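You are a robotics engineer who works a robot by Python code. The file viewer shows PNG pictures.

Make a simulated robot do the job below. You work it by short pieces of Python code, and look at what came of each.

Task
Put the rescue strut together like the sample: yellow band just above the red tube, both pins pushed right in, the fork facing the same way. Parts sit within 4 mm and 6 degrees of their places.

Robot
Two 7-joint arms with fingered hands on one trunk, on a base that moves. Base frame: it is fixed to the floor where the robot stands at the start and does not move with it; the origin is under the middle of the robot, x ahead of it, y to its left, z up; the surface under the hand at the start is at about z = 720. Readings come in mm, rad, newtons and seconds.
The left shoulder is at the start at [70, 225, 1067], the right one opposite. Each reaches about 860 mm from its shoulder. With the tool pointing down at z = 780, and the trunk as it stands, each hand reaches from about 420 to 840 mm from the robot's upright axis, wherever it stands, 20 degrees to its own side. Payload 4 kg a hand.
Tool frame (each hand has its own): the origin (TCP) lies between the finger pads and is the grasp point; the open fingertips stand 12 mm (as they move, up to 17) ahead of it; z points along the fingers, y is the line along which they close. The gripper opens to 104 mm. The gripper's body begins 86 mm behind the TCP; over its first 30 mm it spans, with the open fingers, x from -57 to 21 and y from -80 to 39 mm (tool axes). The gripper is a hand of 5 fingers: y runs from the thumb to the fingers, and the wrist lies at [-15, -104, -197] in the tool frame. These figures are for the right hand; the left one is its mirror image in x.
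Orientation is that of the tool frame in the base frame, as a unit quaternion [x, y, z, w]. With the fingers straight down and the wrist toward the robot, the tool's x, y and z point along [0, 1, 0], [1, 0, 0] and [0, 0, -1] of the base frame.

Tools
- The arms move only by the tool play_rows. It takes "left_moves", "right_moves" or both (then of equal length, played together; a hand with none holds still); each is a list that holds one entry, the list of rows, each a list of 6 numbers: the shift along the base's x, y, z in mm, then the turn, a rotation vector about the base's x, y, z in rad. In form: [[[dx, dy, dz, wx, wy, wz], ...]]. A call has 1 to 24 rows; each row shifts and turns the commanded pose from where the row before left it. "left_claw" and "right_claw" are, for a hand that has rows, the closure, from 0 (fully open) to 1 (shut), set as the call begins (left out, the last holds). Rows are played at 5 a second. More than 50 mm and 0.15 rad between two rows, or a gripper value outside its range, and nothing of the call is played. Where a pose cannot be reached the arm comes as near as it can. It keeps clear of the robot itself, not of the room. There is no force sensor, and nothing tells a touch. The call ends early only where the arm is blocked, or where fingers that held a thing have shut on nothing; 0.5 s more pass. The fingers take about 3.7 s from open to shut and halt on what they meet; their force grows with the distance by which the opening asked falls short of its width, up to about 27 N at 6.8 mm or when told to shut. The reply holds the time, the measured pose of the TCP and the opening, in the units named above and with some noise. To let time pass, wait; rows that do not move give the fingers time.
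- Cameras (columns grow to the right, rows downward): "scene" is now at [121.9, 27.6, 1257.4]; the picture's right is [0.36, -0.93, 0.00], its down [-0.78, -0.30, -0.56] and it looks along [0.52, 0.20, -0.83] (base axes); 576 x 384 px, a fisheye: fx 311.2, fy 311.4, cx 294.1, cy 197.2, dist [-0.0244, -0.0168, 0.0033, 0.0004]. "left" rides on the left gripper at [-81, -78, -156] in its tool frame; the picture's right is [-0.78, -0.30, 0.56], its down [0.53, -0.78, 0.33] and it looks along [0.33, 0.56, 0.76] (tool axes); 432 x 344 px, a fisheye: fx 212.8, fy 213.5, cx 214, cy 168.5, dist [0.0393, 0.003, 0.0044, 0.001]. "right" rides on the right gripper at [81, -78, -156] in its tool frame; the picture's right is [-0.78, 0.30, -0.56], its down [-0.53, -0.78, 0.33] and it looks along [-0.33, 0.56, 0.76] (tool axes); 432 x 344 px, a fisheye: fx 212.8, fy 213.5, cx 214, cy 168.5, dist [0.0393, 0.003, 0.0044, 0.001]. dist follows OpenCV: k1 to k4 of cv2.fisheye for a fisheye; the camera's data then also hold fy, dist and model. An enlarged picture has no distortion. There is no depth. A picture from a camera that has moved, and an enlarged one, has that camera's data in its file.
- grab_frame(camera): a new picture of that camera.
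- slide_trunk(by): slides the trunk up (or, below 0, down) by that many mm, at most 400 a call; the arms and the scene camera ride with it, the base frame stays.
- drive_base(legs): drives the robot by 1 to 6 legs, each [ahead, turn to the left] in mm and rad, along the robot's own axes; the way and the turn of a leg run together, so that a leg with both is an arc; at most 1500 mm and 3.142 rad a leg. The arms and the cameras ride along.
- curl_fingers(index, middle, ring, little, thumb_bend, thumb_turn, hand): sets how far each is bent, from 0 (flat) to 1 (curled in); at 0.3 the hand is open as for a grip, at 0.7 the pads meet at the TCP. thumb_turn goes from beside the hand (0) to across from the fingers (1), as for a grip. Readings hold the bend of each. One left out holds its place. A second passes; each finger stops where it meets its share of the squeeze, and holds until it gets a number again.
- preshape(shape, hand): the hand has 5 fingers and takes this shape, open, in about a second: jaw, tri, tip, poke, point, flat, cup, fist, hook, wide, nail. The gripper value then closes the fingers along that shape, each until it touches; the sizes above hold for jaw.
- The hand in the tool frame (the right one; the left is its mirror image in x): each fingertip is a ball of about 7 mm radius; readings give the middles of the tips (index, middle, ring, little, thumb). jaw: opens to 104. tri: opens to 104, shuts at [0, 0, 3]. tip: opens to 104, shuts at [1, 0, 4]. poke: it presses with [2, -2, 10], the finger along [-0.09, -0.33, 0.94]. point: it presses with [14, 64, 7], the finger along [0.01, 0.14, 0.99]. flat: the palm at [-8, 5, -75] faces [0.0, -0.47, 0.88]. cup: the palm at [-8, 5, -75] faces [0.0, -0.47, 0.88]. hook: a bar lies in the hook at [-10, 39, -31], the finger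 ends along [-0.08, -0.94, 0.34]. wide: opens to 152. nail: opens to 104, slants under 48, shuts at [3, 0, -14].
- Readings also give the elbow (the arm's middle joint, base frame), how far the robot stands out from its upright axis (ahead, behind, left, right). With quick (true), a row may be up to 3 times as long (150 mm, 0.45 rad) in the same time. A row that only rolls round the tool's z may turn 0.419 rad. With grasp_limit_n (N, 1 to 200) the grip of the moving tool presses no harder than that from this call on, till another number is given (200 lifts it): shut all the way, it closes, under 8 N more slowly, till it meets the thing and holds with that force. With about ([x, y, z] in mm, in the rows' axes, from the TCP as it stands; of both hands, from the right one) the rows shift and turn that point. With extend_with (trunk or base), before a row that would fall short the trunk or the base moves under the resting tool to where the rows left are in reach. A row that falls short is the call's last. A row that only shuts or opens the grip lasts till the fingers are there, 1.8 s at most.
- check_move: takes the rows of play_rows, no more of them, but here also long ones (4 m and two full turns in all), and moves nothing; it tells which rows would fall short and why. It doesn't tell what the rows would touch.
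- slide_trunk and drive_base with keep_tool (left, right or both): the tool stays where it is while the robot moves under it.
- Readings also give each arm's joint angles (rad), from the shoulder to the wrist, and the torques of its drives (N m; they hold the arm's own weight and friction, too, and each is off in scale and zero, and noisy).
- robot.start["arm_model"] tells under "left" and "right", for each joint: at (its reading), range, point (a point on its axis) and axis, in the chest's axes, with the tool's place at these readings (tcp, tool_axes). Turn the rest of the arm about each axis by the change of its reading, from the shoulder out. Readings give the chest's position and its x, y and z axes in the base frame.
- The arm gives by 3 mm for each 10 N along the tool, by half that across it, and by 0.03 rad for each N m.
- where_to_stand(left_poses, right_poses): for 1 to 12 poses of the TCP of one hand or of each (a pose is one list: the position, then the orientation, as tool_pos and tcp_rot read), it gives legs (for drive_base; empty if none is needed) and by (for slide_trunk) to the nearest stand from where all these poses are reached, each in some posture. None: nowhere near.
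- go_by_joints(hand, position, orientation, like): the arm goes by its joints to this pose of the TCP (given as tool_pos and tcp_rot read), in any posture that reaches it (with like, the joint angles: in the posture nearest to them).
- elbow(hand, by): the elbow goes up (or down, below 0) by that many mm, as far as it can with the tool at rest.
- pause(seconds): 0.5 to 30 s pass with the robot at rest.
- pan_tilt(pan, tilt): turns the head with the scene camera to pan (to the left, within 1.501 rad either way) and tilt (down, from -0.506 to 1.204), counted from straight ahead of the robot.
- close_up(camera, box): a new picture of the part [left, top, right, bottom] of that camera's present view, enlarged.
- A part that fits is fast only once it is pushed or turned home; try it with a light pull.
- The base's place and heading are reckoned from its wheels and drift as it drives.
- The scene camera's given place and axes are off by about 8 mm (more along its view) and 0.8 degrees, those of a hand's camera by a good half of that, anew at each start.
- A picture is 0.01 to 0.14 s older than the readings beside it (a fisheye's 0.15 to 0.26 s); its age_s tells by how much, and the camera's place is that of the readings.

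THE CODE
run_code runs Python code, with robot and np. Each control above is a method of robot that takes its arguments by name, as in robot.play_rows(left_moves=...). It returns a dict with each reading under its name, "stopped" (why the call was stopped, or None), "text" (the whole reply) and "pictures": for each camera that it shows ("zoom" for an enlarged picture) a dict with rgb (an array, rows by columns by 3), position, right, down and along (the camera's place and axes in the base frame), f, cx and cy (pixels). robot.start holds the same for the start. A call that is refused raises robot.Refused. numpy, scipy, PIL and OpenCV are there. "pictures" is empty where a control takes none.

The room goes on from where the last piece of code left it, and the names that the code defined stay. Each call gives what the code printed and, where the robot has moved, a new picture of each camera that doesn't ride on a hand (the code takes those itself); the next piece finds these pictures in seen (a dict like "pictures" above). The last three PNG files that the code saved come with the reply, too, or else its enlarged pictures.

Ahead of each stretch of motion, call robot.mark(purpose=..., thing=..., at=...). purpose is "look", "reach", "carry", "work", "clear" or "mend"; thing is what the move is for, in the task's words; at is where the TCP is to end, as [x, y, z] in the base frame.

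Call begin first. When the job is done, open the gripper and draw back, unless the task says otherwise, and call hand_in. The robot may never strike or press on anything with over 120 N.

Request:
begin()

```text
The code runs in /workdir/runs/start0.
time: 0.0
left_tool_pos: [307.7, 395.0, 1051.8]
left_tcp_rot: [0.708, 0.707, 0.0, 0.0]
left_opening: 103.6
left_shape: jaw
left_bend: [0.3, 0.3, 0.3, 0.3, 0.3, 0.97]
left_fingertips: [[-6.1, 58.1, 3.3], [11.4, 59.0, 4.2], [27.3, 60.2, 0.1], [42.7, 56.5, -19.0], [-0.1, -58.1, 2.0]]
left_joint angles: [1.194, 2.086, -0.572, 2.325, 1.92, -1.306, 0.429]
left_joint torques: [-0.14, 5.18, 3.03, -3.6, -0.28, 0.89, 0.0]
left_elbow: [-69.1, 517.8, 1140.7]
right_tool_pos: [436.4, 66.7, 974.8]
right_tcp_rot: [0.707, 0.707, 0.0, 0.0]
right_opening: 103.7
right_shape: jaw
right_bend: [0.3, 0.3, 0.3, 0.3, 0.3, 0.97]
right_fingertips: [[5.7, 58.0, 2.7], [-10.8, 59.0, 4.2], [-27.9, 59.2, 0.4], [-42.8, 56.8, -19.5], [0.6, -59.6, 2.0]]
right_joint angles: [1.95, 0.148, -1.567, 1.937, -1.831, 1.63, -1.36]
right_joint torques: [12.38, 2.61, 4.91, -1.49, -0.83, 0.24, 0.01]
right_elbow: [376.5, -251.5, 1189.0]
trunk travel left (down, up): [-562.0, 378.0]
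robot x, y, heading: [-0.2, 0.0, 0.001]
stands out: [512.0, 270.0, 595.0, 311.0]
chest position: [0.9, 0.3, 1066.5]
chest axes: [[1.0, 0.0, -0.0001], [0.0, 1.0, -0.0002], [0.0001, 0.0002, 1.0]]
head pan, tilt: [0.365, 0.981]
at 0 s; pictures: scene
```

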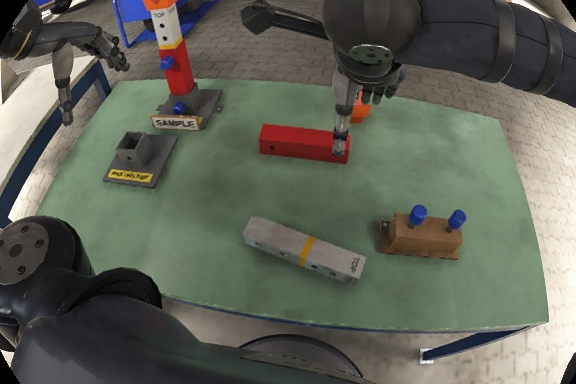

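```python
from PIL import Image
import cv2
print(robot.start.keys())
print(robot.start['arm_model'])
p=robot.start['pictures']['scene']
print({k:v for k,v in p.items() if k!='rgb'})
def save(p,name,scale=1):
    im=Image.fromarray(p['rgb'])
    if scale!=1: im=im.resize((int(im.width*scale),int(im.height*scale)),Image.LANCZOS)
    im.save(name)
z1=robot.close_up(camera='scene',box=[90,0,250,200])
print(z1['text'])
print({k:v for k,v in z1['pictures']['zoom'].items() if k!='rgb'}, z1['pictures']['zoom']['rgb'].shape)
z2=robot.close_up(camera='scene',box=[230,80,410,200])
z3=robot.close_up(camera='scene',box=[230,180,490,310])
save(z1['pictures']['zoom'],'a.png');save(z2['pictures']['zoom'],'b.png');save(z3['pictures']['zoom'],'c.png')
```

```text
dict_keys(['stopped', 'text', 'time', 'left_tool_pos', 'left_tcp_rot', 'left_opening', 'left_shape', 'left_bend', 'left_fingertips', 'left_joint angles', 'left_joint torques', 'left_elbow', 'right_tool_pos', 'right_tcp_rot', 'right_opening', 'right_shape', 'right_bend', 'right_fingertips', 'right_joint angles', 'right_joint torques', 'right_elbow', 'trunk travel left (down, up)', 'robot x, y, heading', 'stands out', 'chest position', 'chest axes', 'head pan, tilt', 'pictures', 'arm_model'])
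{'left': {'at': [1.19415, 2.08602, -0.5716, 2.32513, 1.92056, -1.30603, 0.42953], 'range': [[-1.15192, 2.96706], [-0.40143, 2.56563], [-2.56563, 2.56563], [0.03491, 2.51327], [-2.86234, 2.86234], [-2.00713, 2.00713], [-3.00197, 3.00197]], 'point': [[69.9, 154.8, 0.1], [69.9, 224.8, 0.1], [24.5, 310.9, 18.1], [-66.4, 517.3, 72.2], [22.3, 493.7, 114.8], [203.2, 409.1, 182.2], [236.3, 409.1, 138.3]], 'axis': [[0.0, -1.0, -0.0002], [0.3677, -0.0002, 0.9299], [0.4583, -0.8701, -0.1814], [0.4816, 0.4146, -0.7721], [-0.8582, 0.4017, -0.3196], [-0.3319, -0.9092, -0.2515], [-0.6025, -0.0008, 0.7981]], 'slides': [False, False, False, False, False, False, False], 'tcp': [307.8, 394.2, -15.0], 'tool_axes': [[-0.0005, 1.0, 0.0006], [1.0, 0.0005, 0.0008], [0.0008, 0.0006, -1.0]]}, 'right': {'at': [1.94971, 0.14835, -1.56765, 1.93819, -1.8305, 1.63101, -1.36014], 'range': [[-1.15192, 2.96706], [-0.40143, 2.56563], [-2.56563, 2.56563], [0.03491, 2.51327], [-2.86234, 2.86234], [-2.00713, 2.00713], [-3.00197, 3.00197]], 'point': [[69.9, -155.2, 0.0], [69.9, -225.2, 0.0], [160.8, -239.8, 36.3], [375.8, -254.2, 122.0], [373.8, -153.0, 121.5], [331.0, 52.7, 105.2], [364.1, 52.7, 61.3]], 'axis': [[0.0, -1.0, -0.0002], [0.3701, 0.0002, -0.929], [0.9188, -0.1479, 0.366], [-0.3705, -0.0033, 0.9288], [-0.2029, 0.9761, -0.0774], [-0.7809, -0.209, -0.5886], [0.6019, 0.0002, -0.7986]], 'slides': [False, False, False, False, False, False, False], 'tcp': [435.5, 67.8, -92.0], 'tool_axes': [[-0.0001, 1.0, 0.0002], [1.0, 0.0001, 0.0001], [0.0001, 0.0002, -1.0]]}}
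{'position': array([ 121.9,   27.6, 1257.4]), 'right': array([ 3.567e-01, -9.342e-01,  1.000e-04]), 'down': array([-0.776 , -0.2964, -0.5568]), 'along': array([ 0.5202,  0.1985, -0.8307]), 'f': 311.2, 'cx': 294.1, 'cy': 197.2, 'fy': 311.4, 'dist': array([-0.0244, -0.0168,  0.0033,  0.0004]), 'model': 'fisheye', 'age_s': 0.171}
1.92 times; it has an f, cx and cy of its own
{'position': array([ 121.9,   27.6, 1257.4]), 'right': array([ 3.567e-01, -9.342e-01,  1.000e-04]), 'down': array([-0.776 , -0.2964, -0.5568]), 'along': array([ 0.5202,  0.1985, -0.8307]), 'f': 596.3, 'cx': 625.2, 'cy': 569.4, 'age_s': 0.171} (576, 576, 3)
at 0 s; pictures: a.png, b.png, c.png
```

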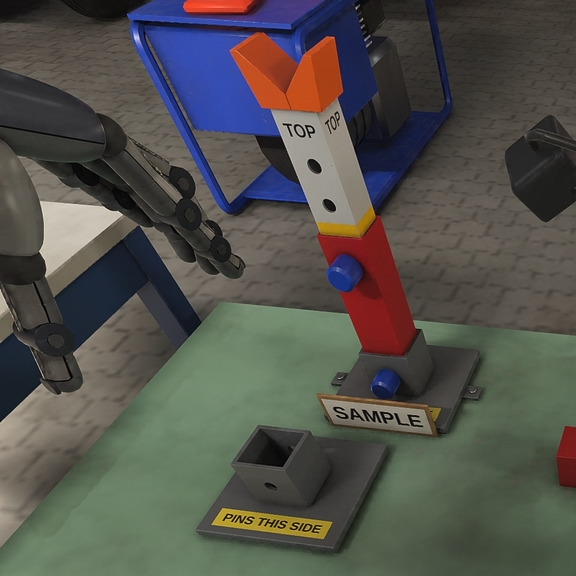

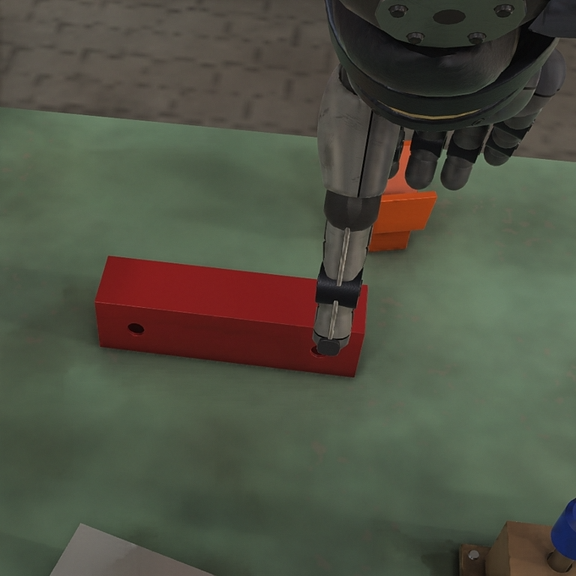

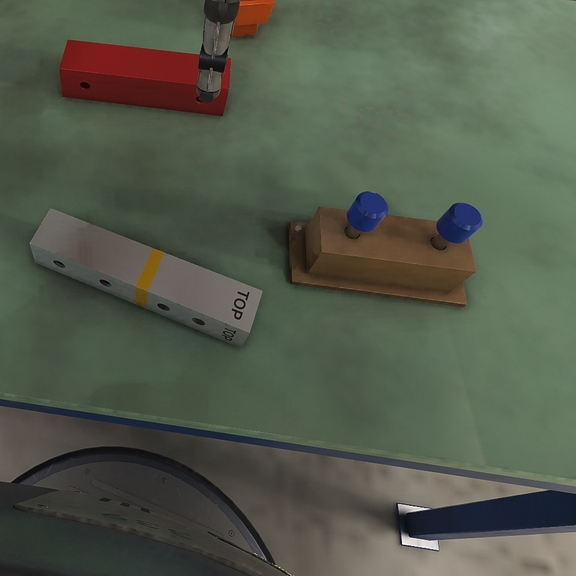

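```python
L0=robot.grab_frame(camera='left')['pictures']['left']
R0=robot.grab_frame(camera='right')['pictures']['right']
S0=robot.grab_frame(camera='scene')['pictures']['scene']
for p in (L0,R0): print({k:v for k,v in p.items() if k!='rgb'})
save(L0,'a.png',2);save(R0,'b.png',2);save(S0,'c.png',2)
```

```text
{'position': array([ 230.2,  313.5, 1207.7]), 'right': array([-0.2959, -0.776 , -0.5569]), 'down': array([-0.777 ,  0.5347, -0.3322]), 'along': array([ 0.5556,  0.3344, -0.7612]), 'f': 212.8, 'cx': 214.0, 'cy': 168.5, 'fy': 213.5, 'dist': array([0.0393, 0.003 , 0.0044, 0.001 ]), 'model': 'fisheye', 'age_s': 0.208}
{'position': array([ 358.2,  149.4, 1129. ]), 'right': array([ 0.2954, -0.7761,  0.5571]), 'down': array([-0.7761, -0.5349, -0.3338]), 'along': array([ 0.5572, -0.3338, -0.7603]), 'f': 212.8, 'cx': 214.0, 'cy': 168.5, 'fy': 213.5, 'dist': array([0.0393, 0.003 , 0.0044, 0.001 ]), 'model': 'fisheye', 'age_s': 0.172}
at 0 s; pictures: a.png, b.png, c.png
```

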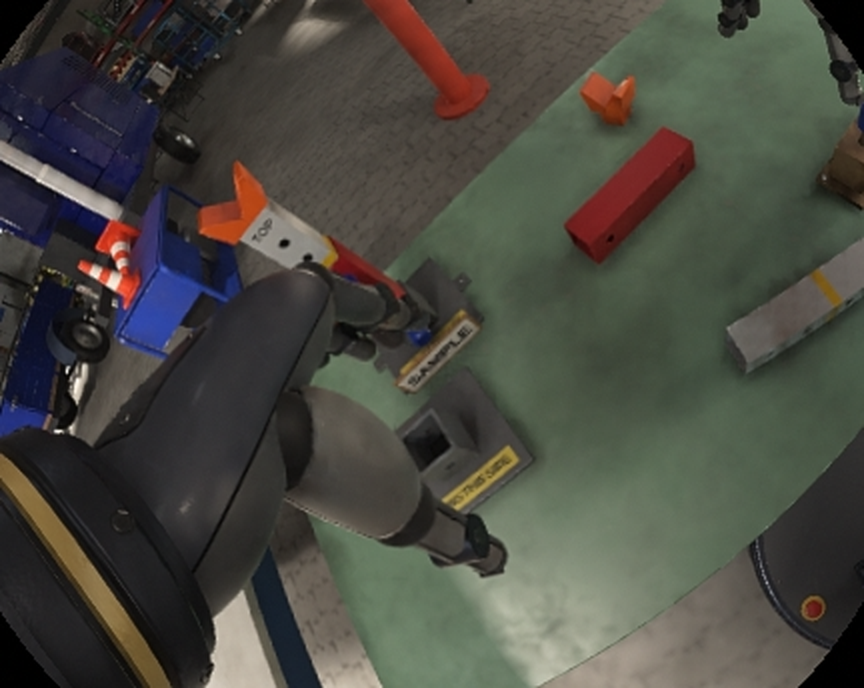

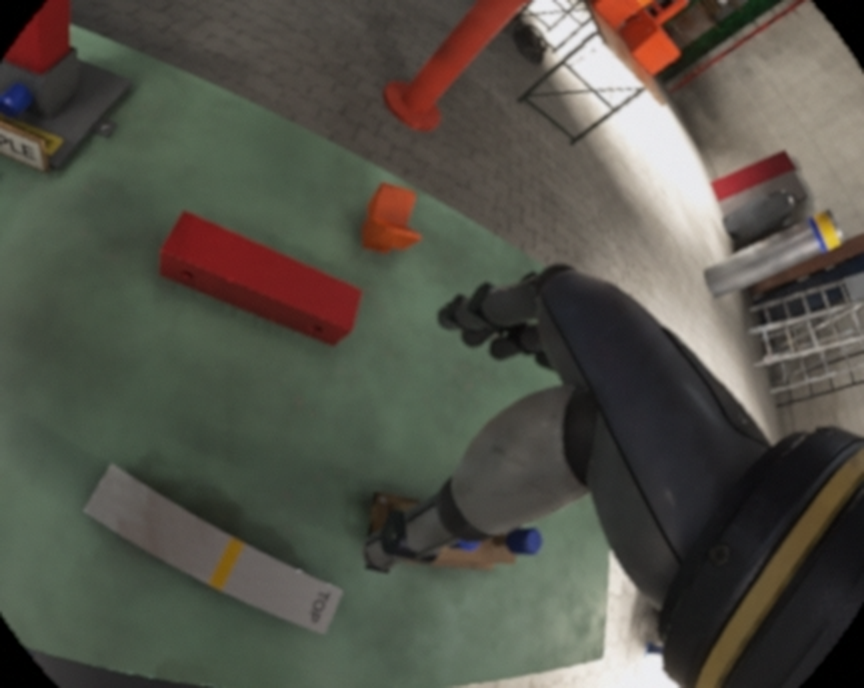

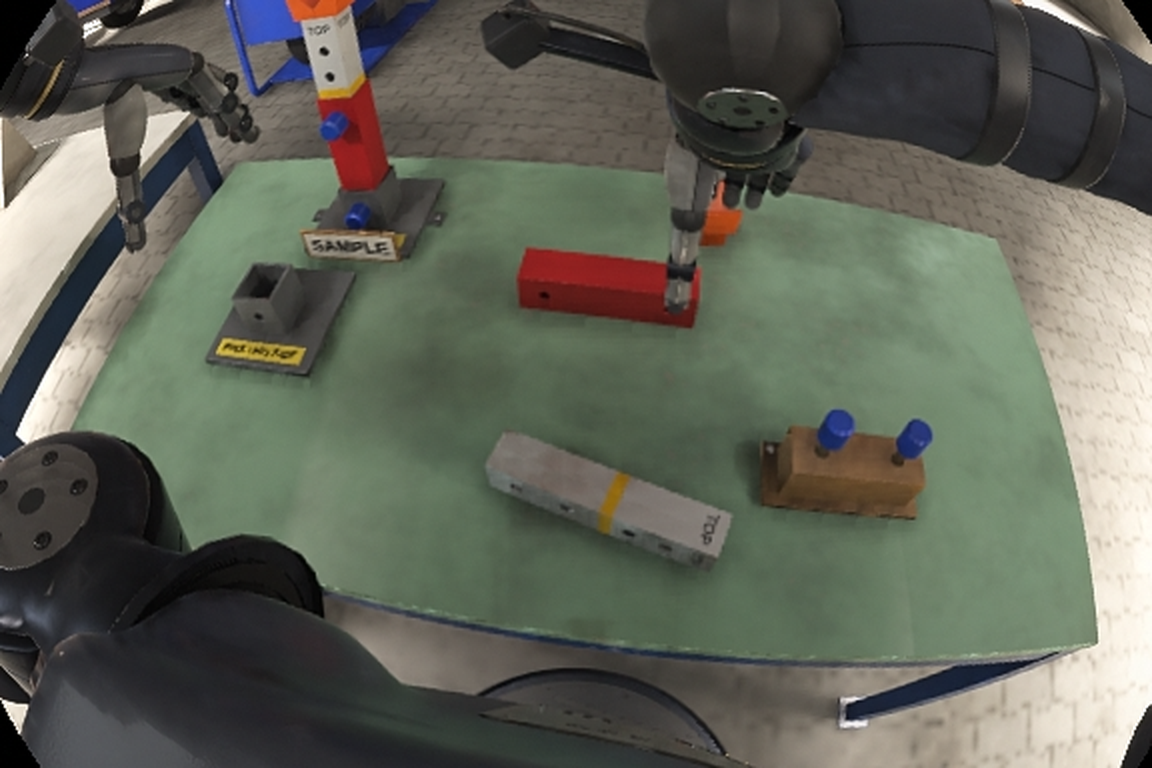

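```python
from scipy.spatial.transform import Rotation as Rot
from PIL import ImageDraw
np.set_printoptions(precision=3,suppress=True,linewidth=160)
def camR(p): return np.array([p['right'],p['down'],p['along']],float).T
def ray(p,u,v):
    fy=p.get('fy',p['f'])
    x=(u-p['cx'])/p['f'];y=(v-p['cy'])/fy
    if p.get('model')=='fisheye':
        rd=np.hypot(x,y);k=p['dist'];th=rd
        for _ in range(20):
            th-= (th*(1+k[0]*th**2+k[1]*th**4+k[2]*th**6+k[3]*th**8)-rd)/(1+3*k[0]*th**2+5*k[1]*th**4+7*k[2]*th**6+9*k[3]*th**8)
        d=np.array([np.sin(th)*x/max(rd,1e-9),np.sin(th)*y/max(rd,1e-9),np.cos(th)])
    else:
        d=np.array([x,y,1.]);d/=np.linalg.norm(d)
    return np.array(p['position'],float),camR(p)@d
def proj(p,X):
    c=np.linalg.solve(camR(p),np.array(X,float)-p['position'])
    fy=p.get('fy',p['f'])
    if p.get('model')=='fisheye':
        r=np.hypot(c[0],c[1]);th=np.arctan2(r,c[2]);k=p['dist']
        rd=th*(1+k[0]*th**2+k[1]*th**4+k[2]*th**6+k[3]*th**8)
        return np.array([p['cx']+p['f']*rd*c[0]/max(r,1e-9),p['cy']+fy*rd*c[1]/max(r,1e-9)])
    return np.array([p['cx']+p['f']*c[0]/c[2],p['cy']+fy*c[1]/c[2]])
def onz(p,u,v,z):
    o,d=ray(p,u,v);return o+d*(z-o[2])/d[2]
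def tri(obs):
    A=np.zeros((3,3));b=np.zeros(3);rs=[]
    for p,u,v in obs:
        o,d=ray(p,u,v);M=np.eye(3)-np.outer(d,d);A+=M;b+=M@o;rs.append((o,M))
    X=np.linalg.solve(A,b)
    return X,[round(float(np.linalg.norm(M@(X-o))),1) for o,M in rs]
def zoom(cam,X,half=48,full=None):
    f=full or robot.grab_frame(camera=cam)['pictures'][cam]
    u,v=proj(f,X);H,W=f['rgb'].shape[:2]
    u=min(max(u,half),W-half);v=min(max(v,half),H-half)
    r=robot.close_up(camera=cam,box=[int(u-half),int(v-half),int(u+half),int(v+half)])
    z=dict(r['pictures']['zoom']);z['cam']=cam
    return z
def zoombox(cam,box):
    r=robot.close_up(camera=cam,box=box)
    z=dict(r['pictures']['zoom']);z['cam']=cam
    return z
print(onz(S0,140,165,720),onz(S0,190,110,720))
s_foot=zoombox('scene',[95,110,185,200])
s_samb=zoombox('scene',[140,45,230,135])
s_samt=zoombox('scene',[115,0,215,80])
save(s_foot,'a.png',2);save(s_samb,'b.png',2);save(s_samt,'c.png',2)
print(s_foot['f'],s_foot['rgb'].shape)
```

```text
[411.71  548.399 720.   ] [628.862 533.087 720.   ]
1370.1 (576, 576, 3)
at 0 s; pictures: a.png, b.png, c.png
```

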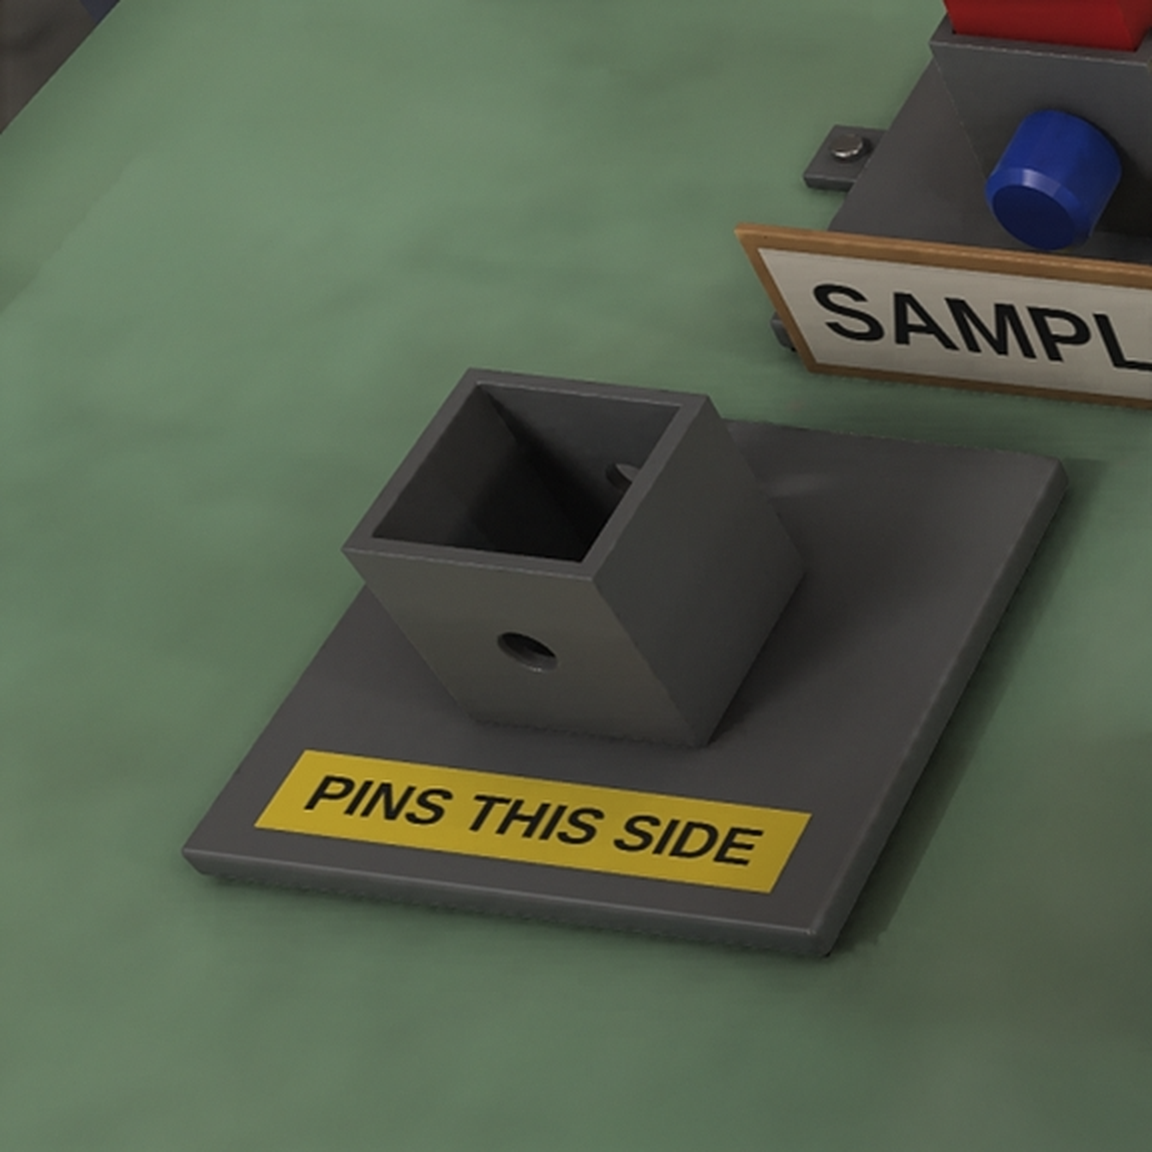

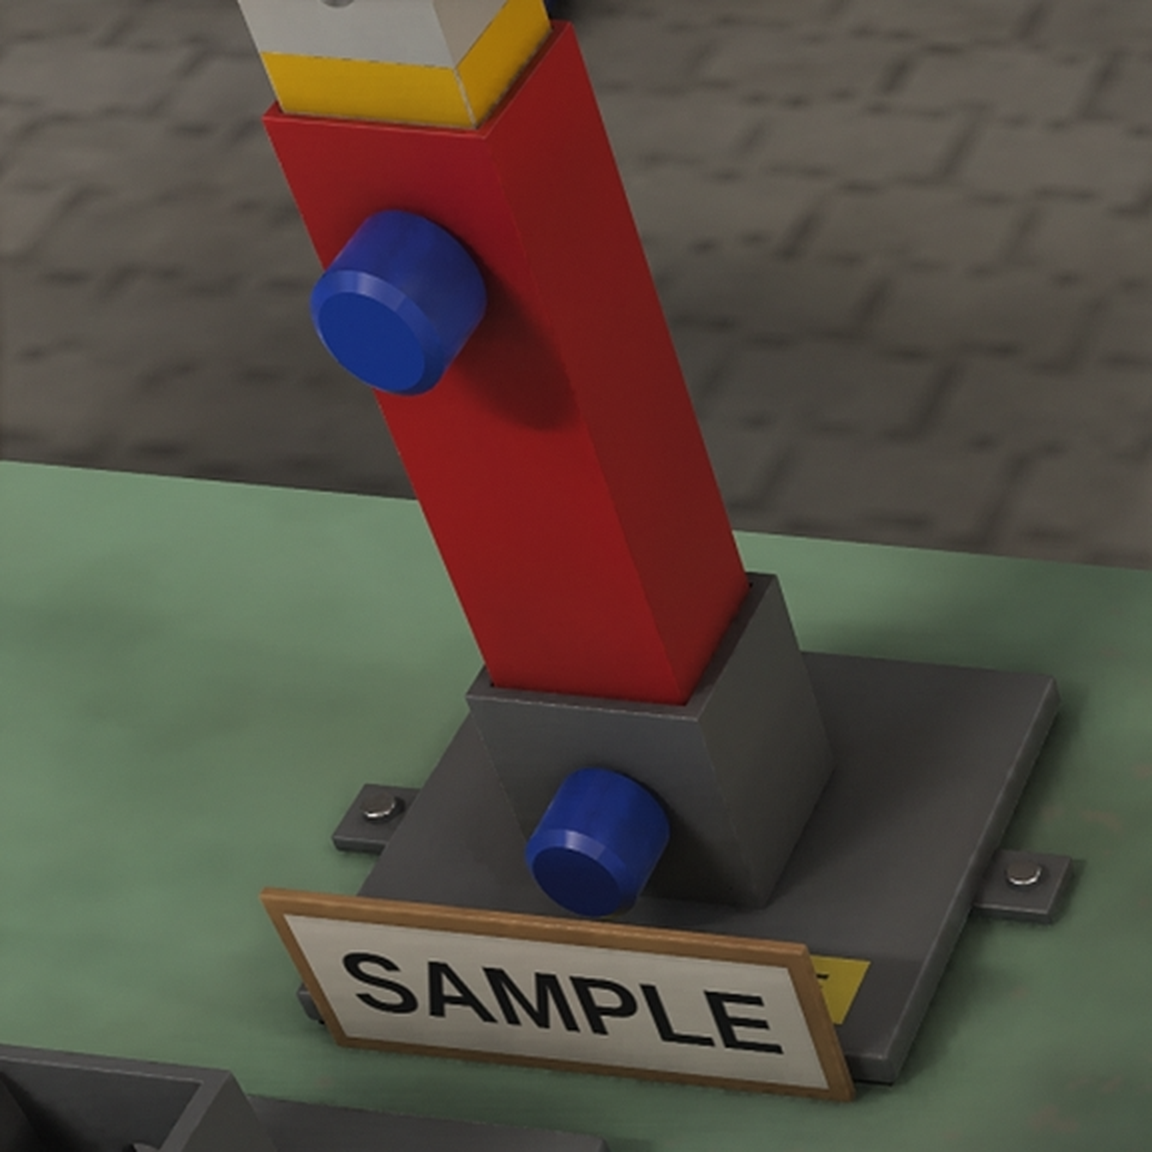

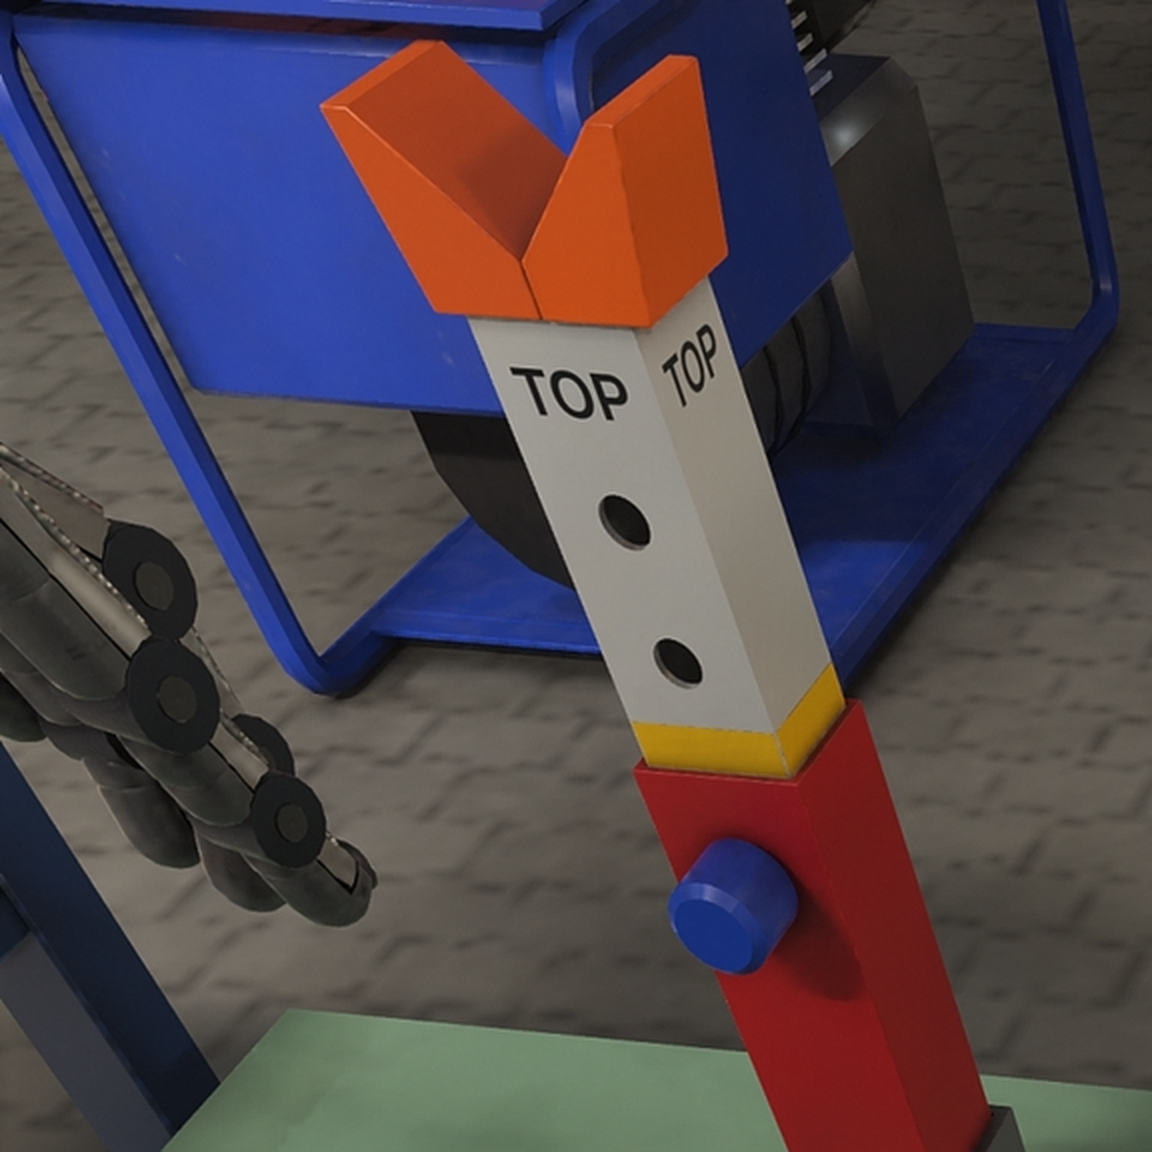

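```python
s_red=zoombox('scene',[250,80,380,180])
s_grey=zoombox('scene',[235,190,375,310])
s_pins=zoombox('scene',[375,180,475,280])
save(s_red,'a.png',2);save(s_grey,'b.png',2);save(s_pins,'c.png',2)
```

```text
at 0 s; pictures: a.png, b.png, c.png
```

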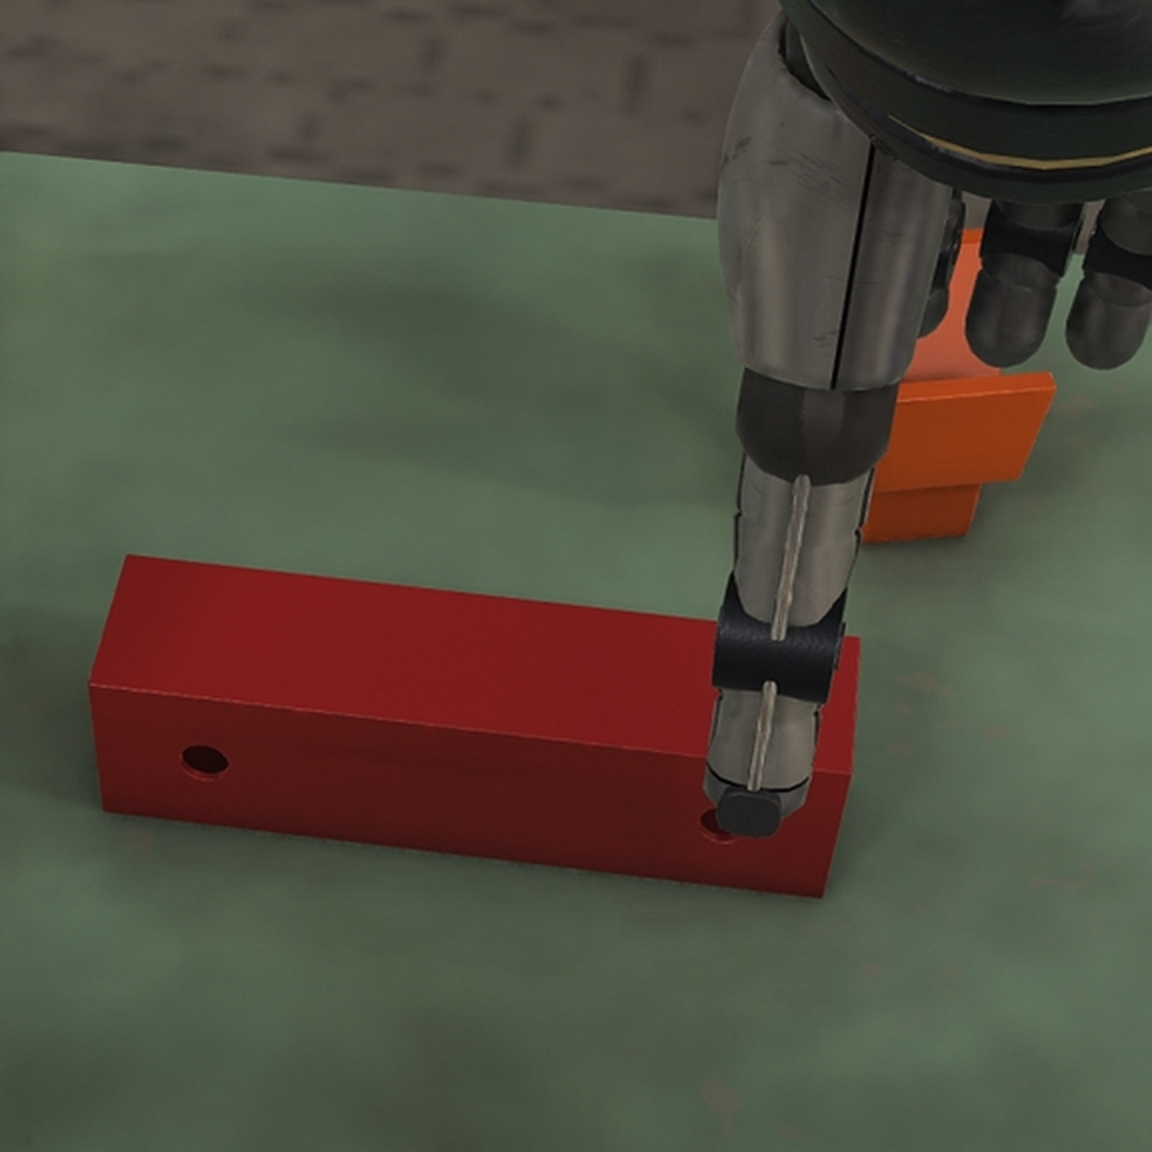

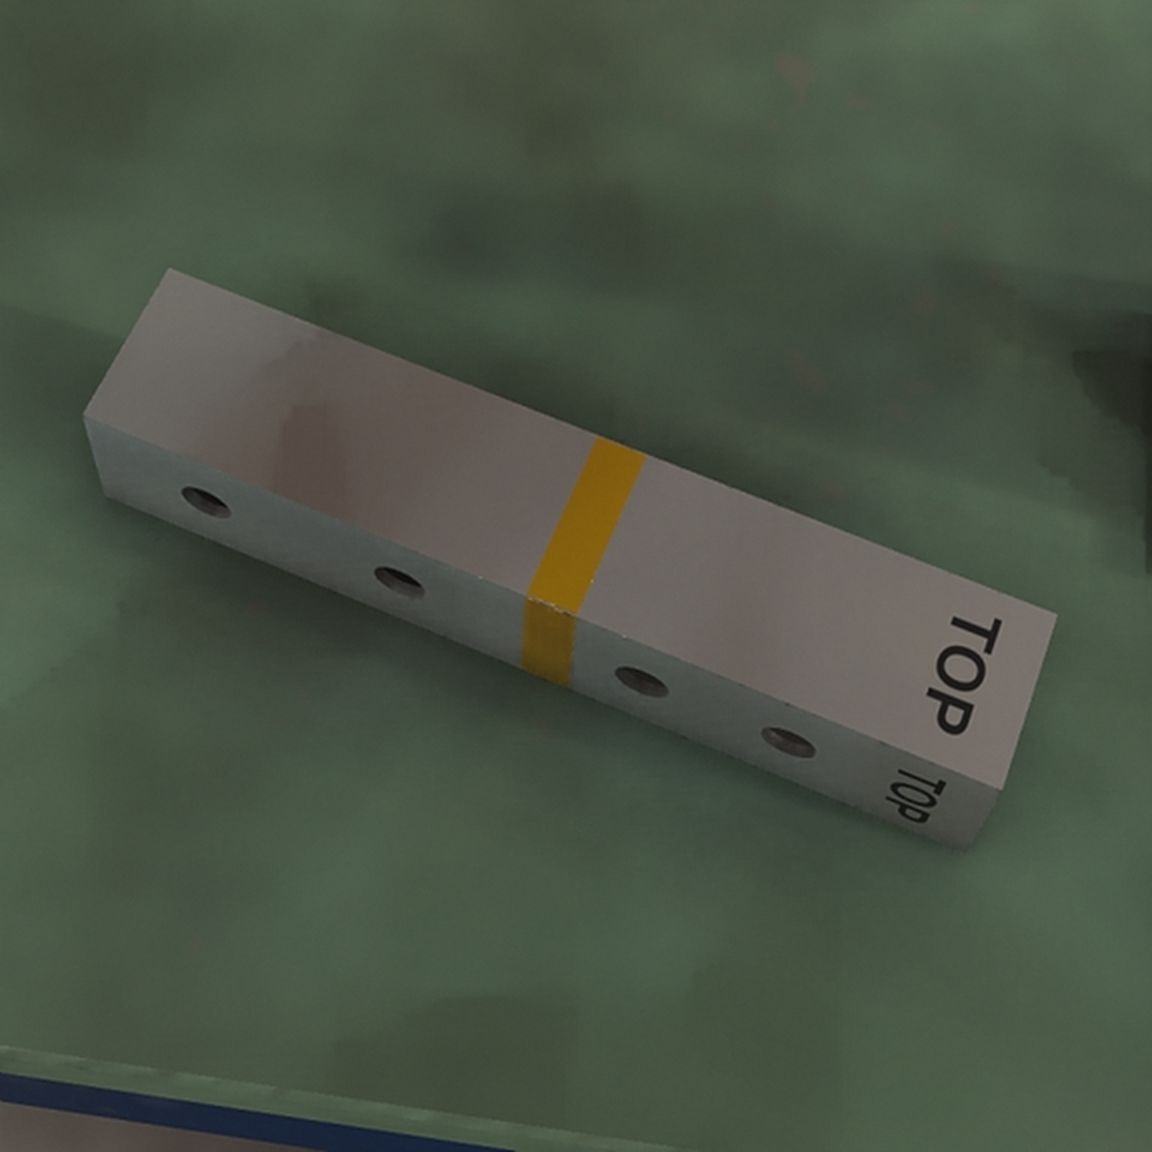

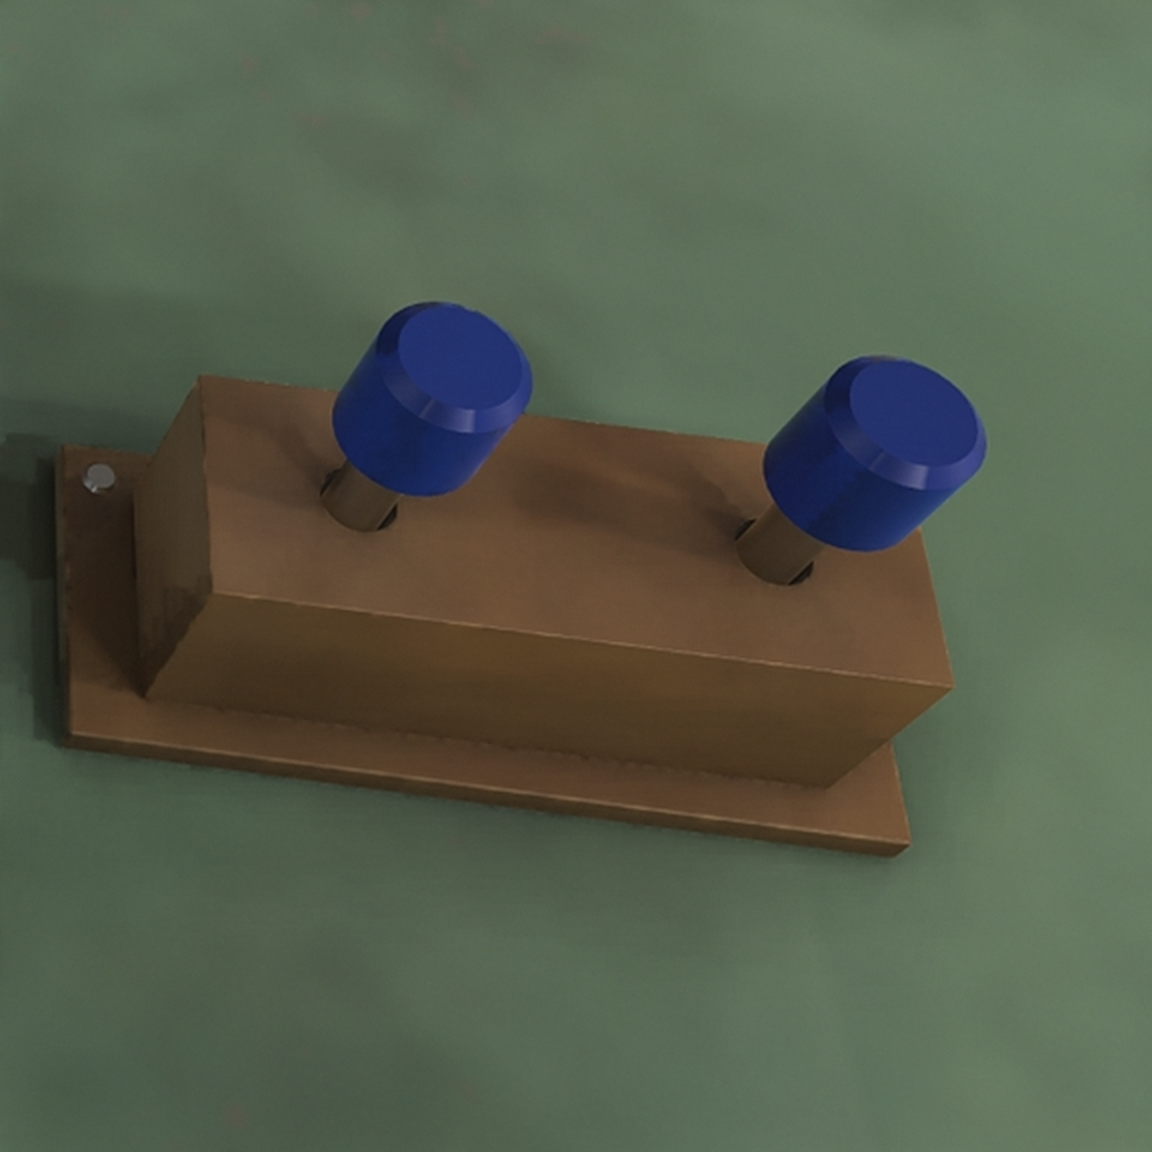

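```python
l_foot=zoombox('left',[180,170,280,270])
l_red=zoombox('left',[260,25,370,135])
l_sam=zoombox('left',[90,60,250,210])
save(l_foot,'a.png',2);save(l_red,'b.png',2);save(l_sam,'c.png',2)
print(l_foot['rgb'].shape)
```

```text
(432, 432, 3)
at 0 s; pictures: a.png, b.png, c.png
```

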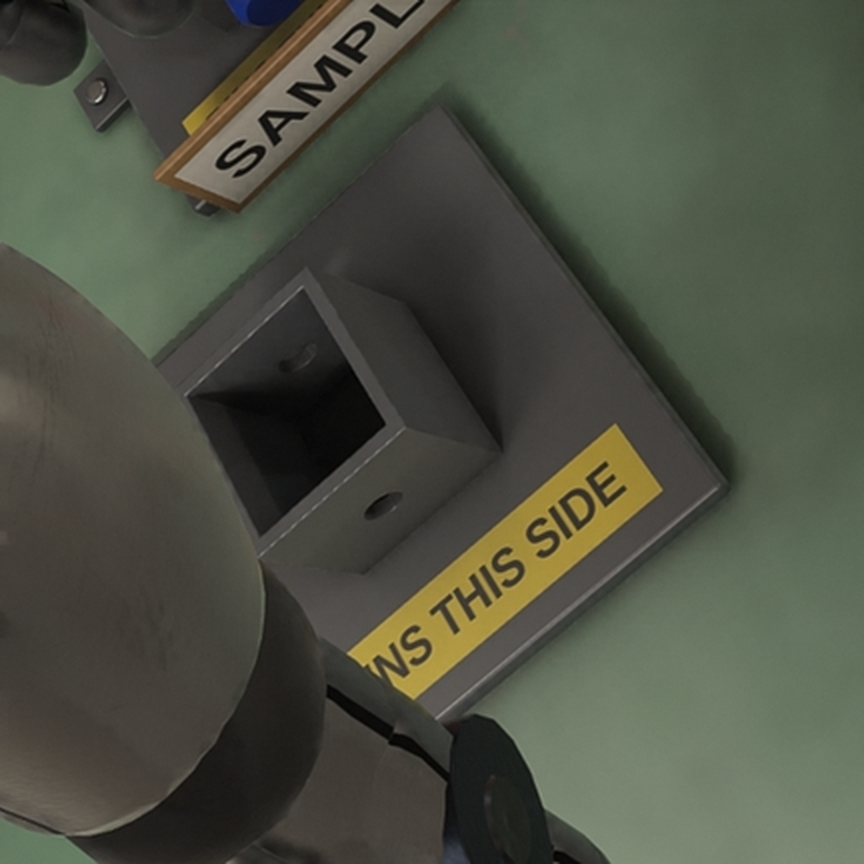

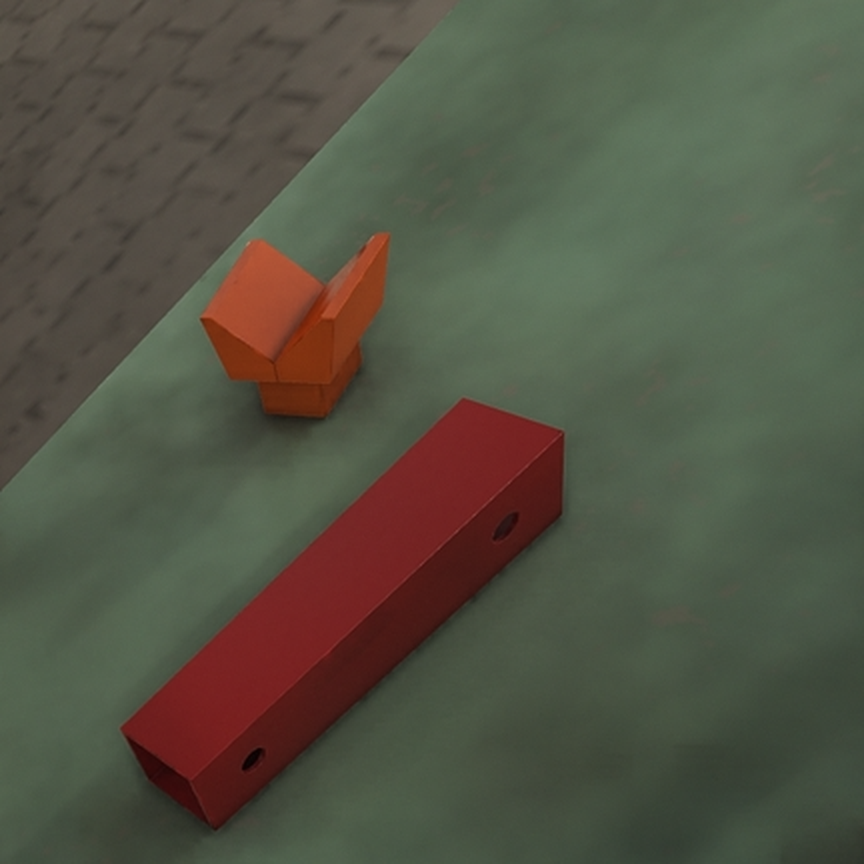

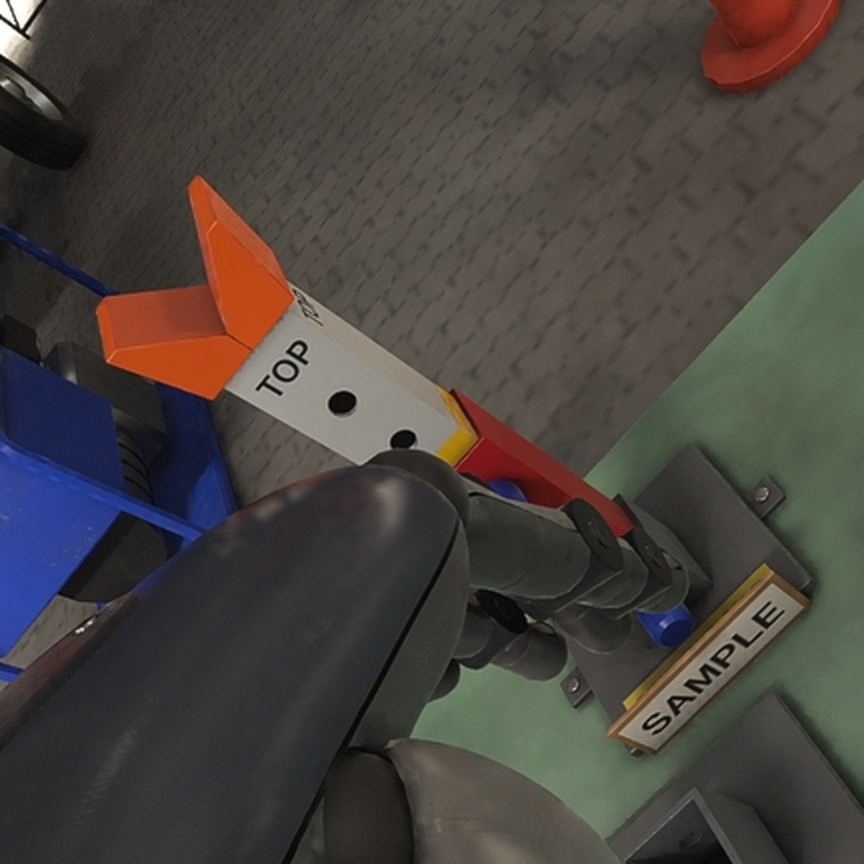

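```python
r_red=zoombox('right',[70,70,220,200])
r_grey=zoombox('right',[35,210,185,340])
r_fork=zoombox('right',[160,75,232,147])
save(r_red,'a.png',2);save(r_grey,'b.png',2);save(r_fork,'c.png',2)
```

```text
at 0 s; pictures: a.png, b.png, c.png
```

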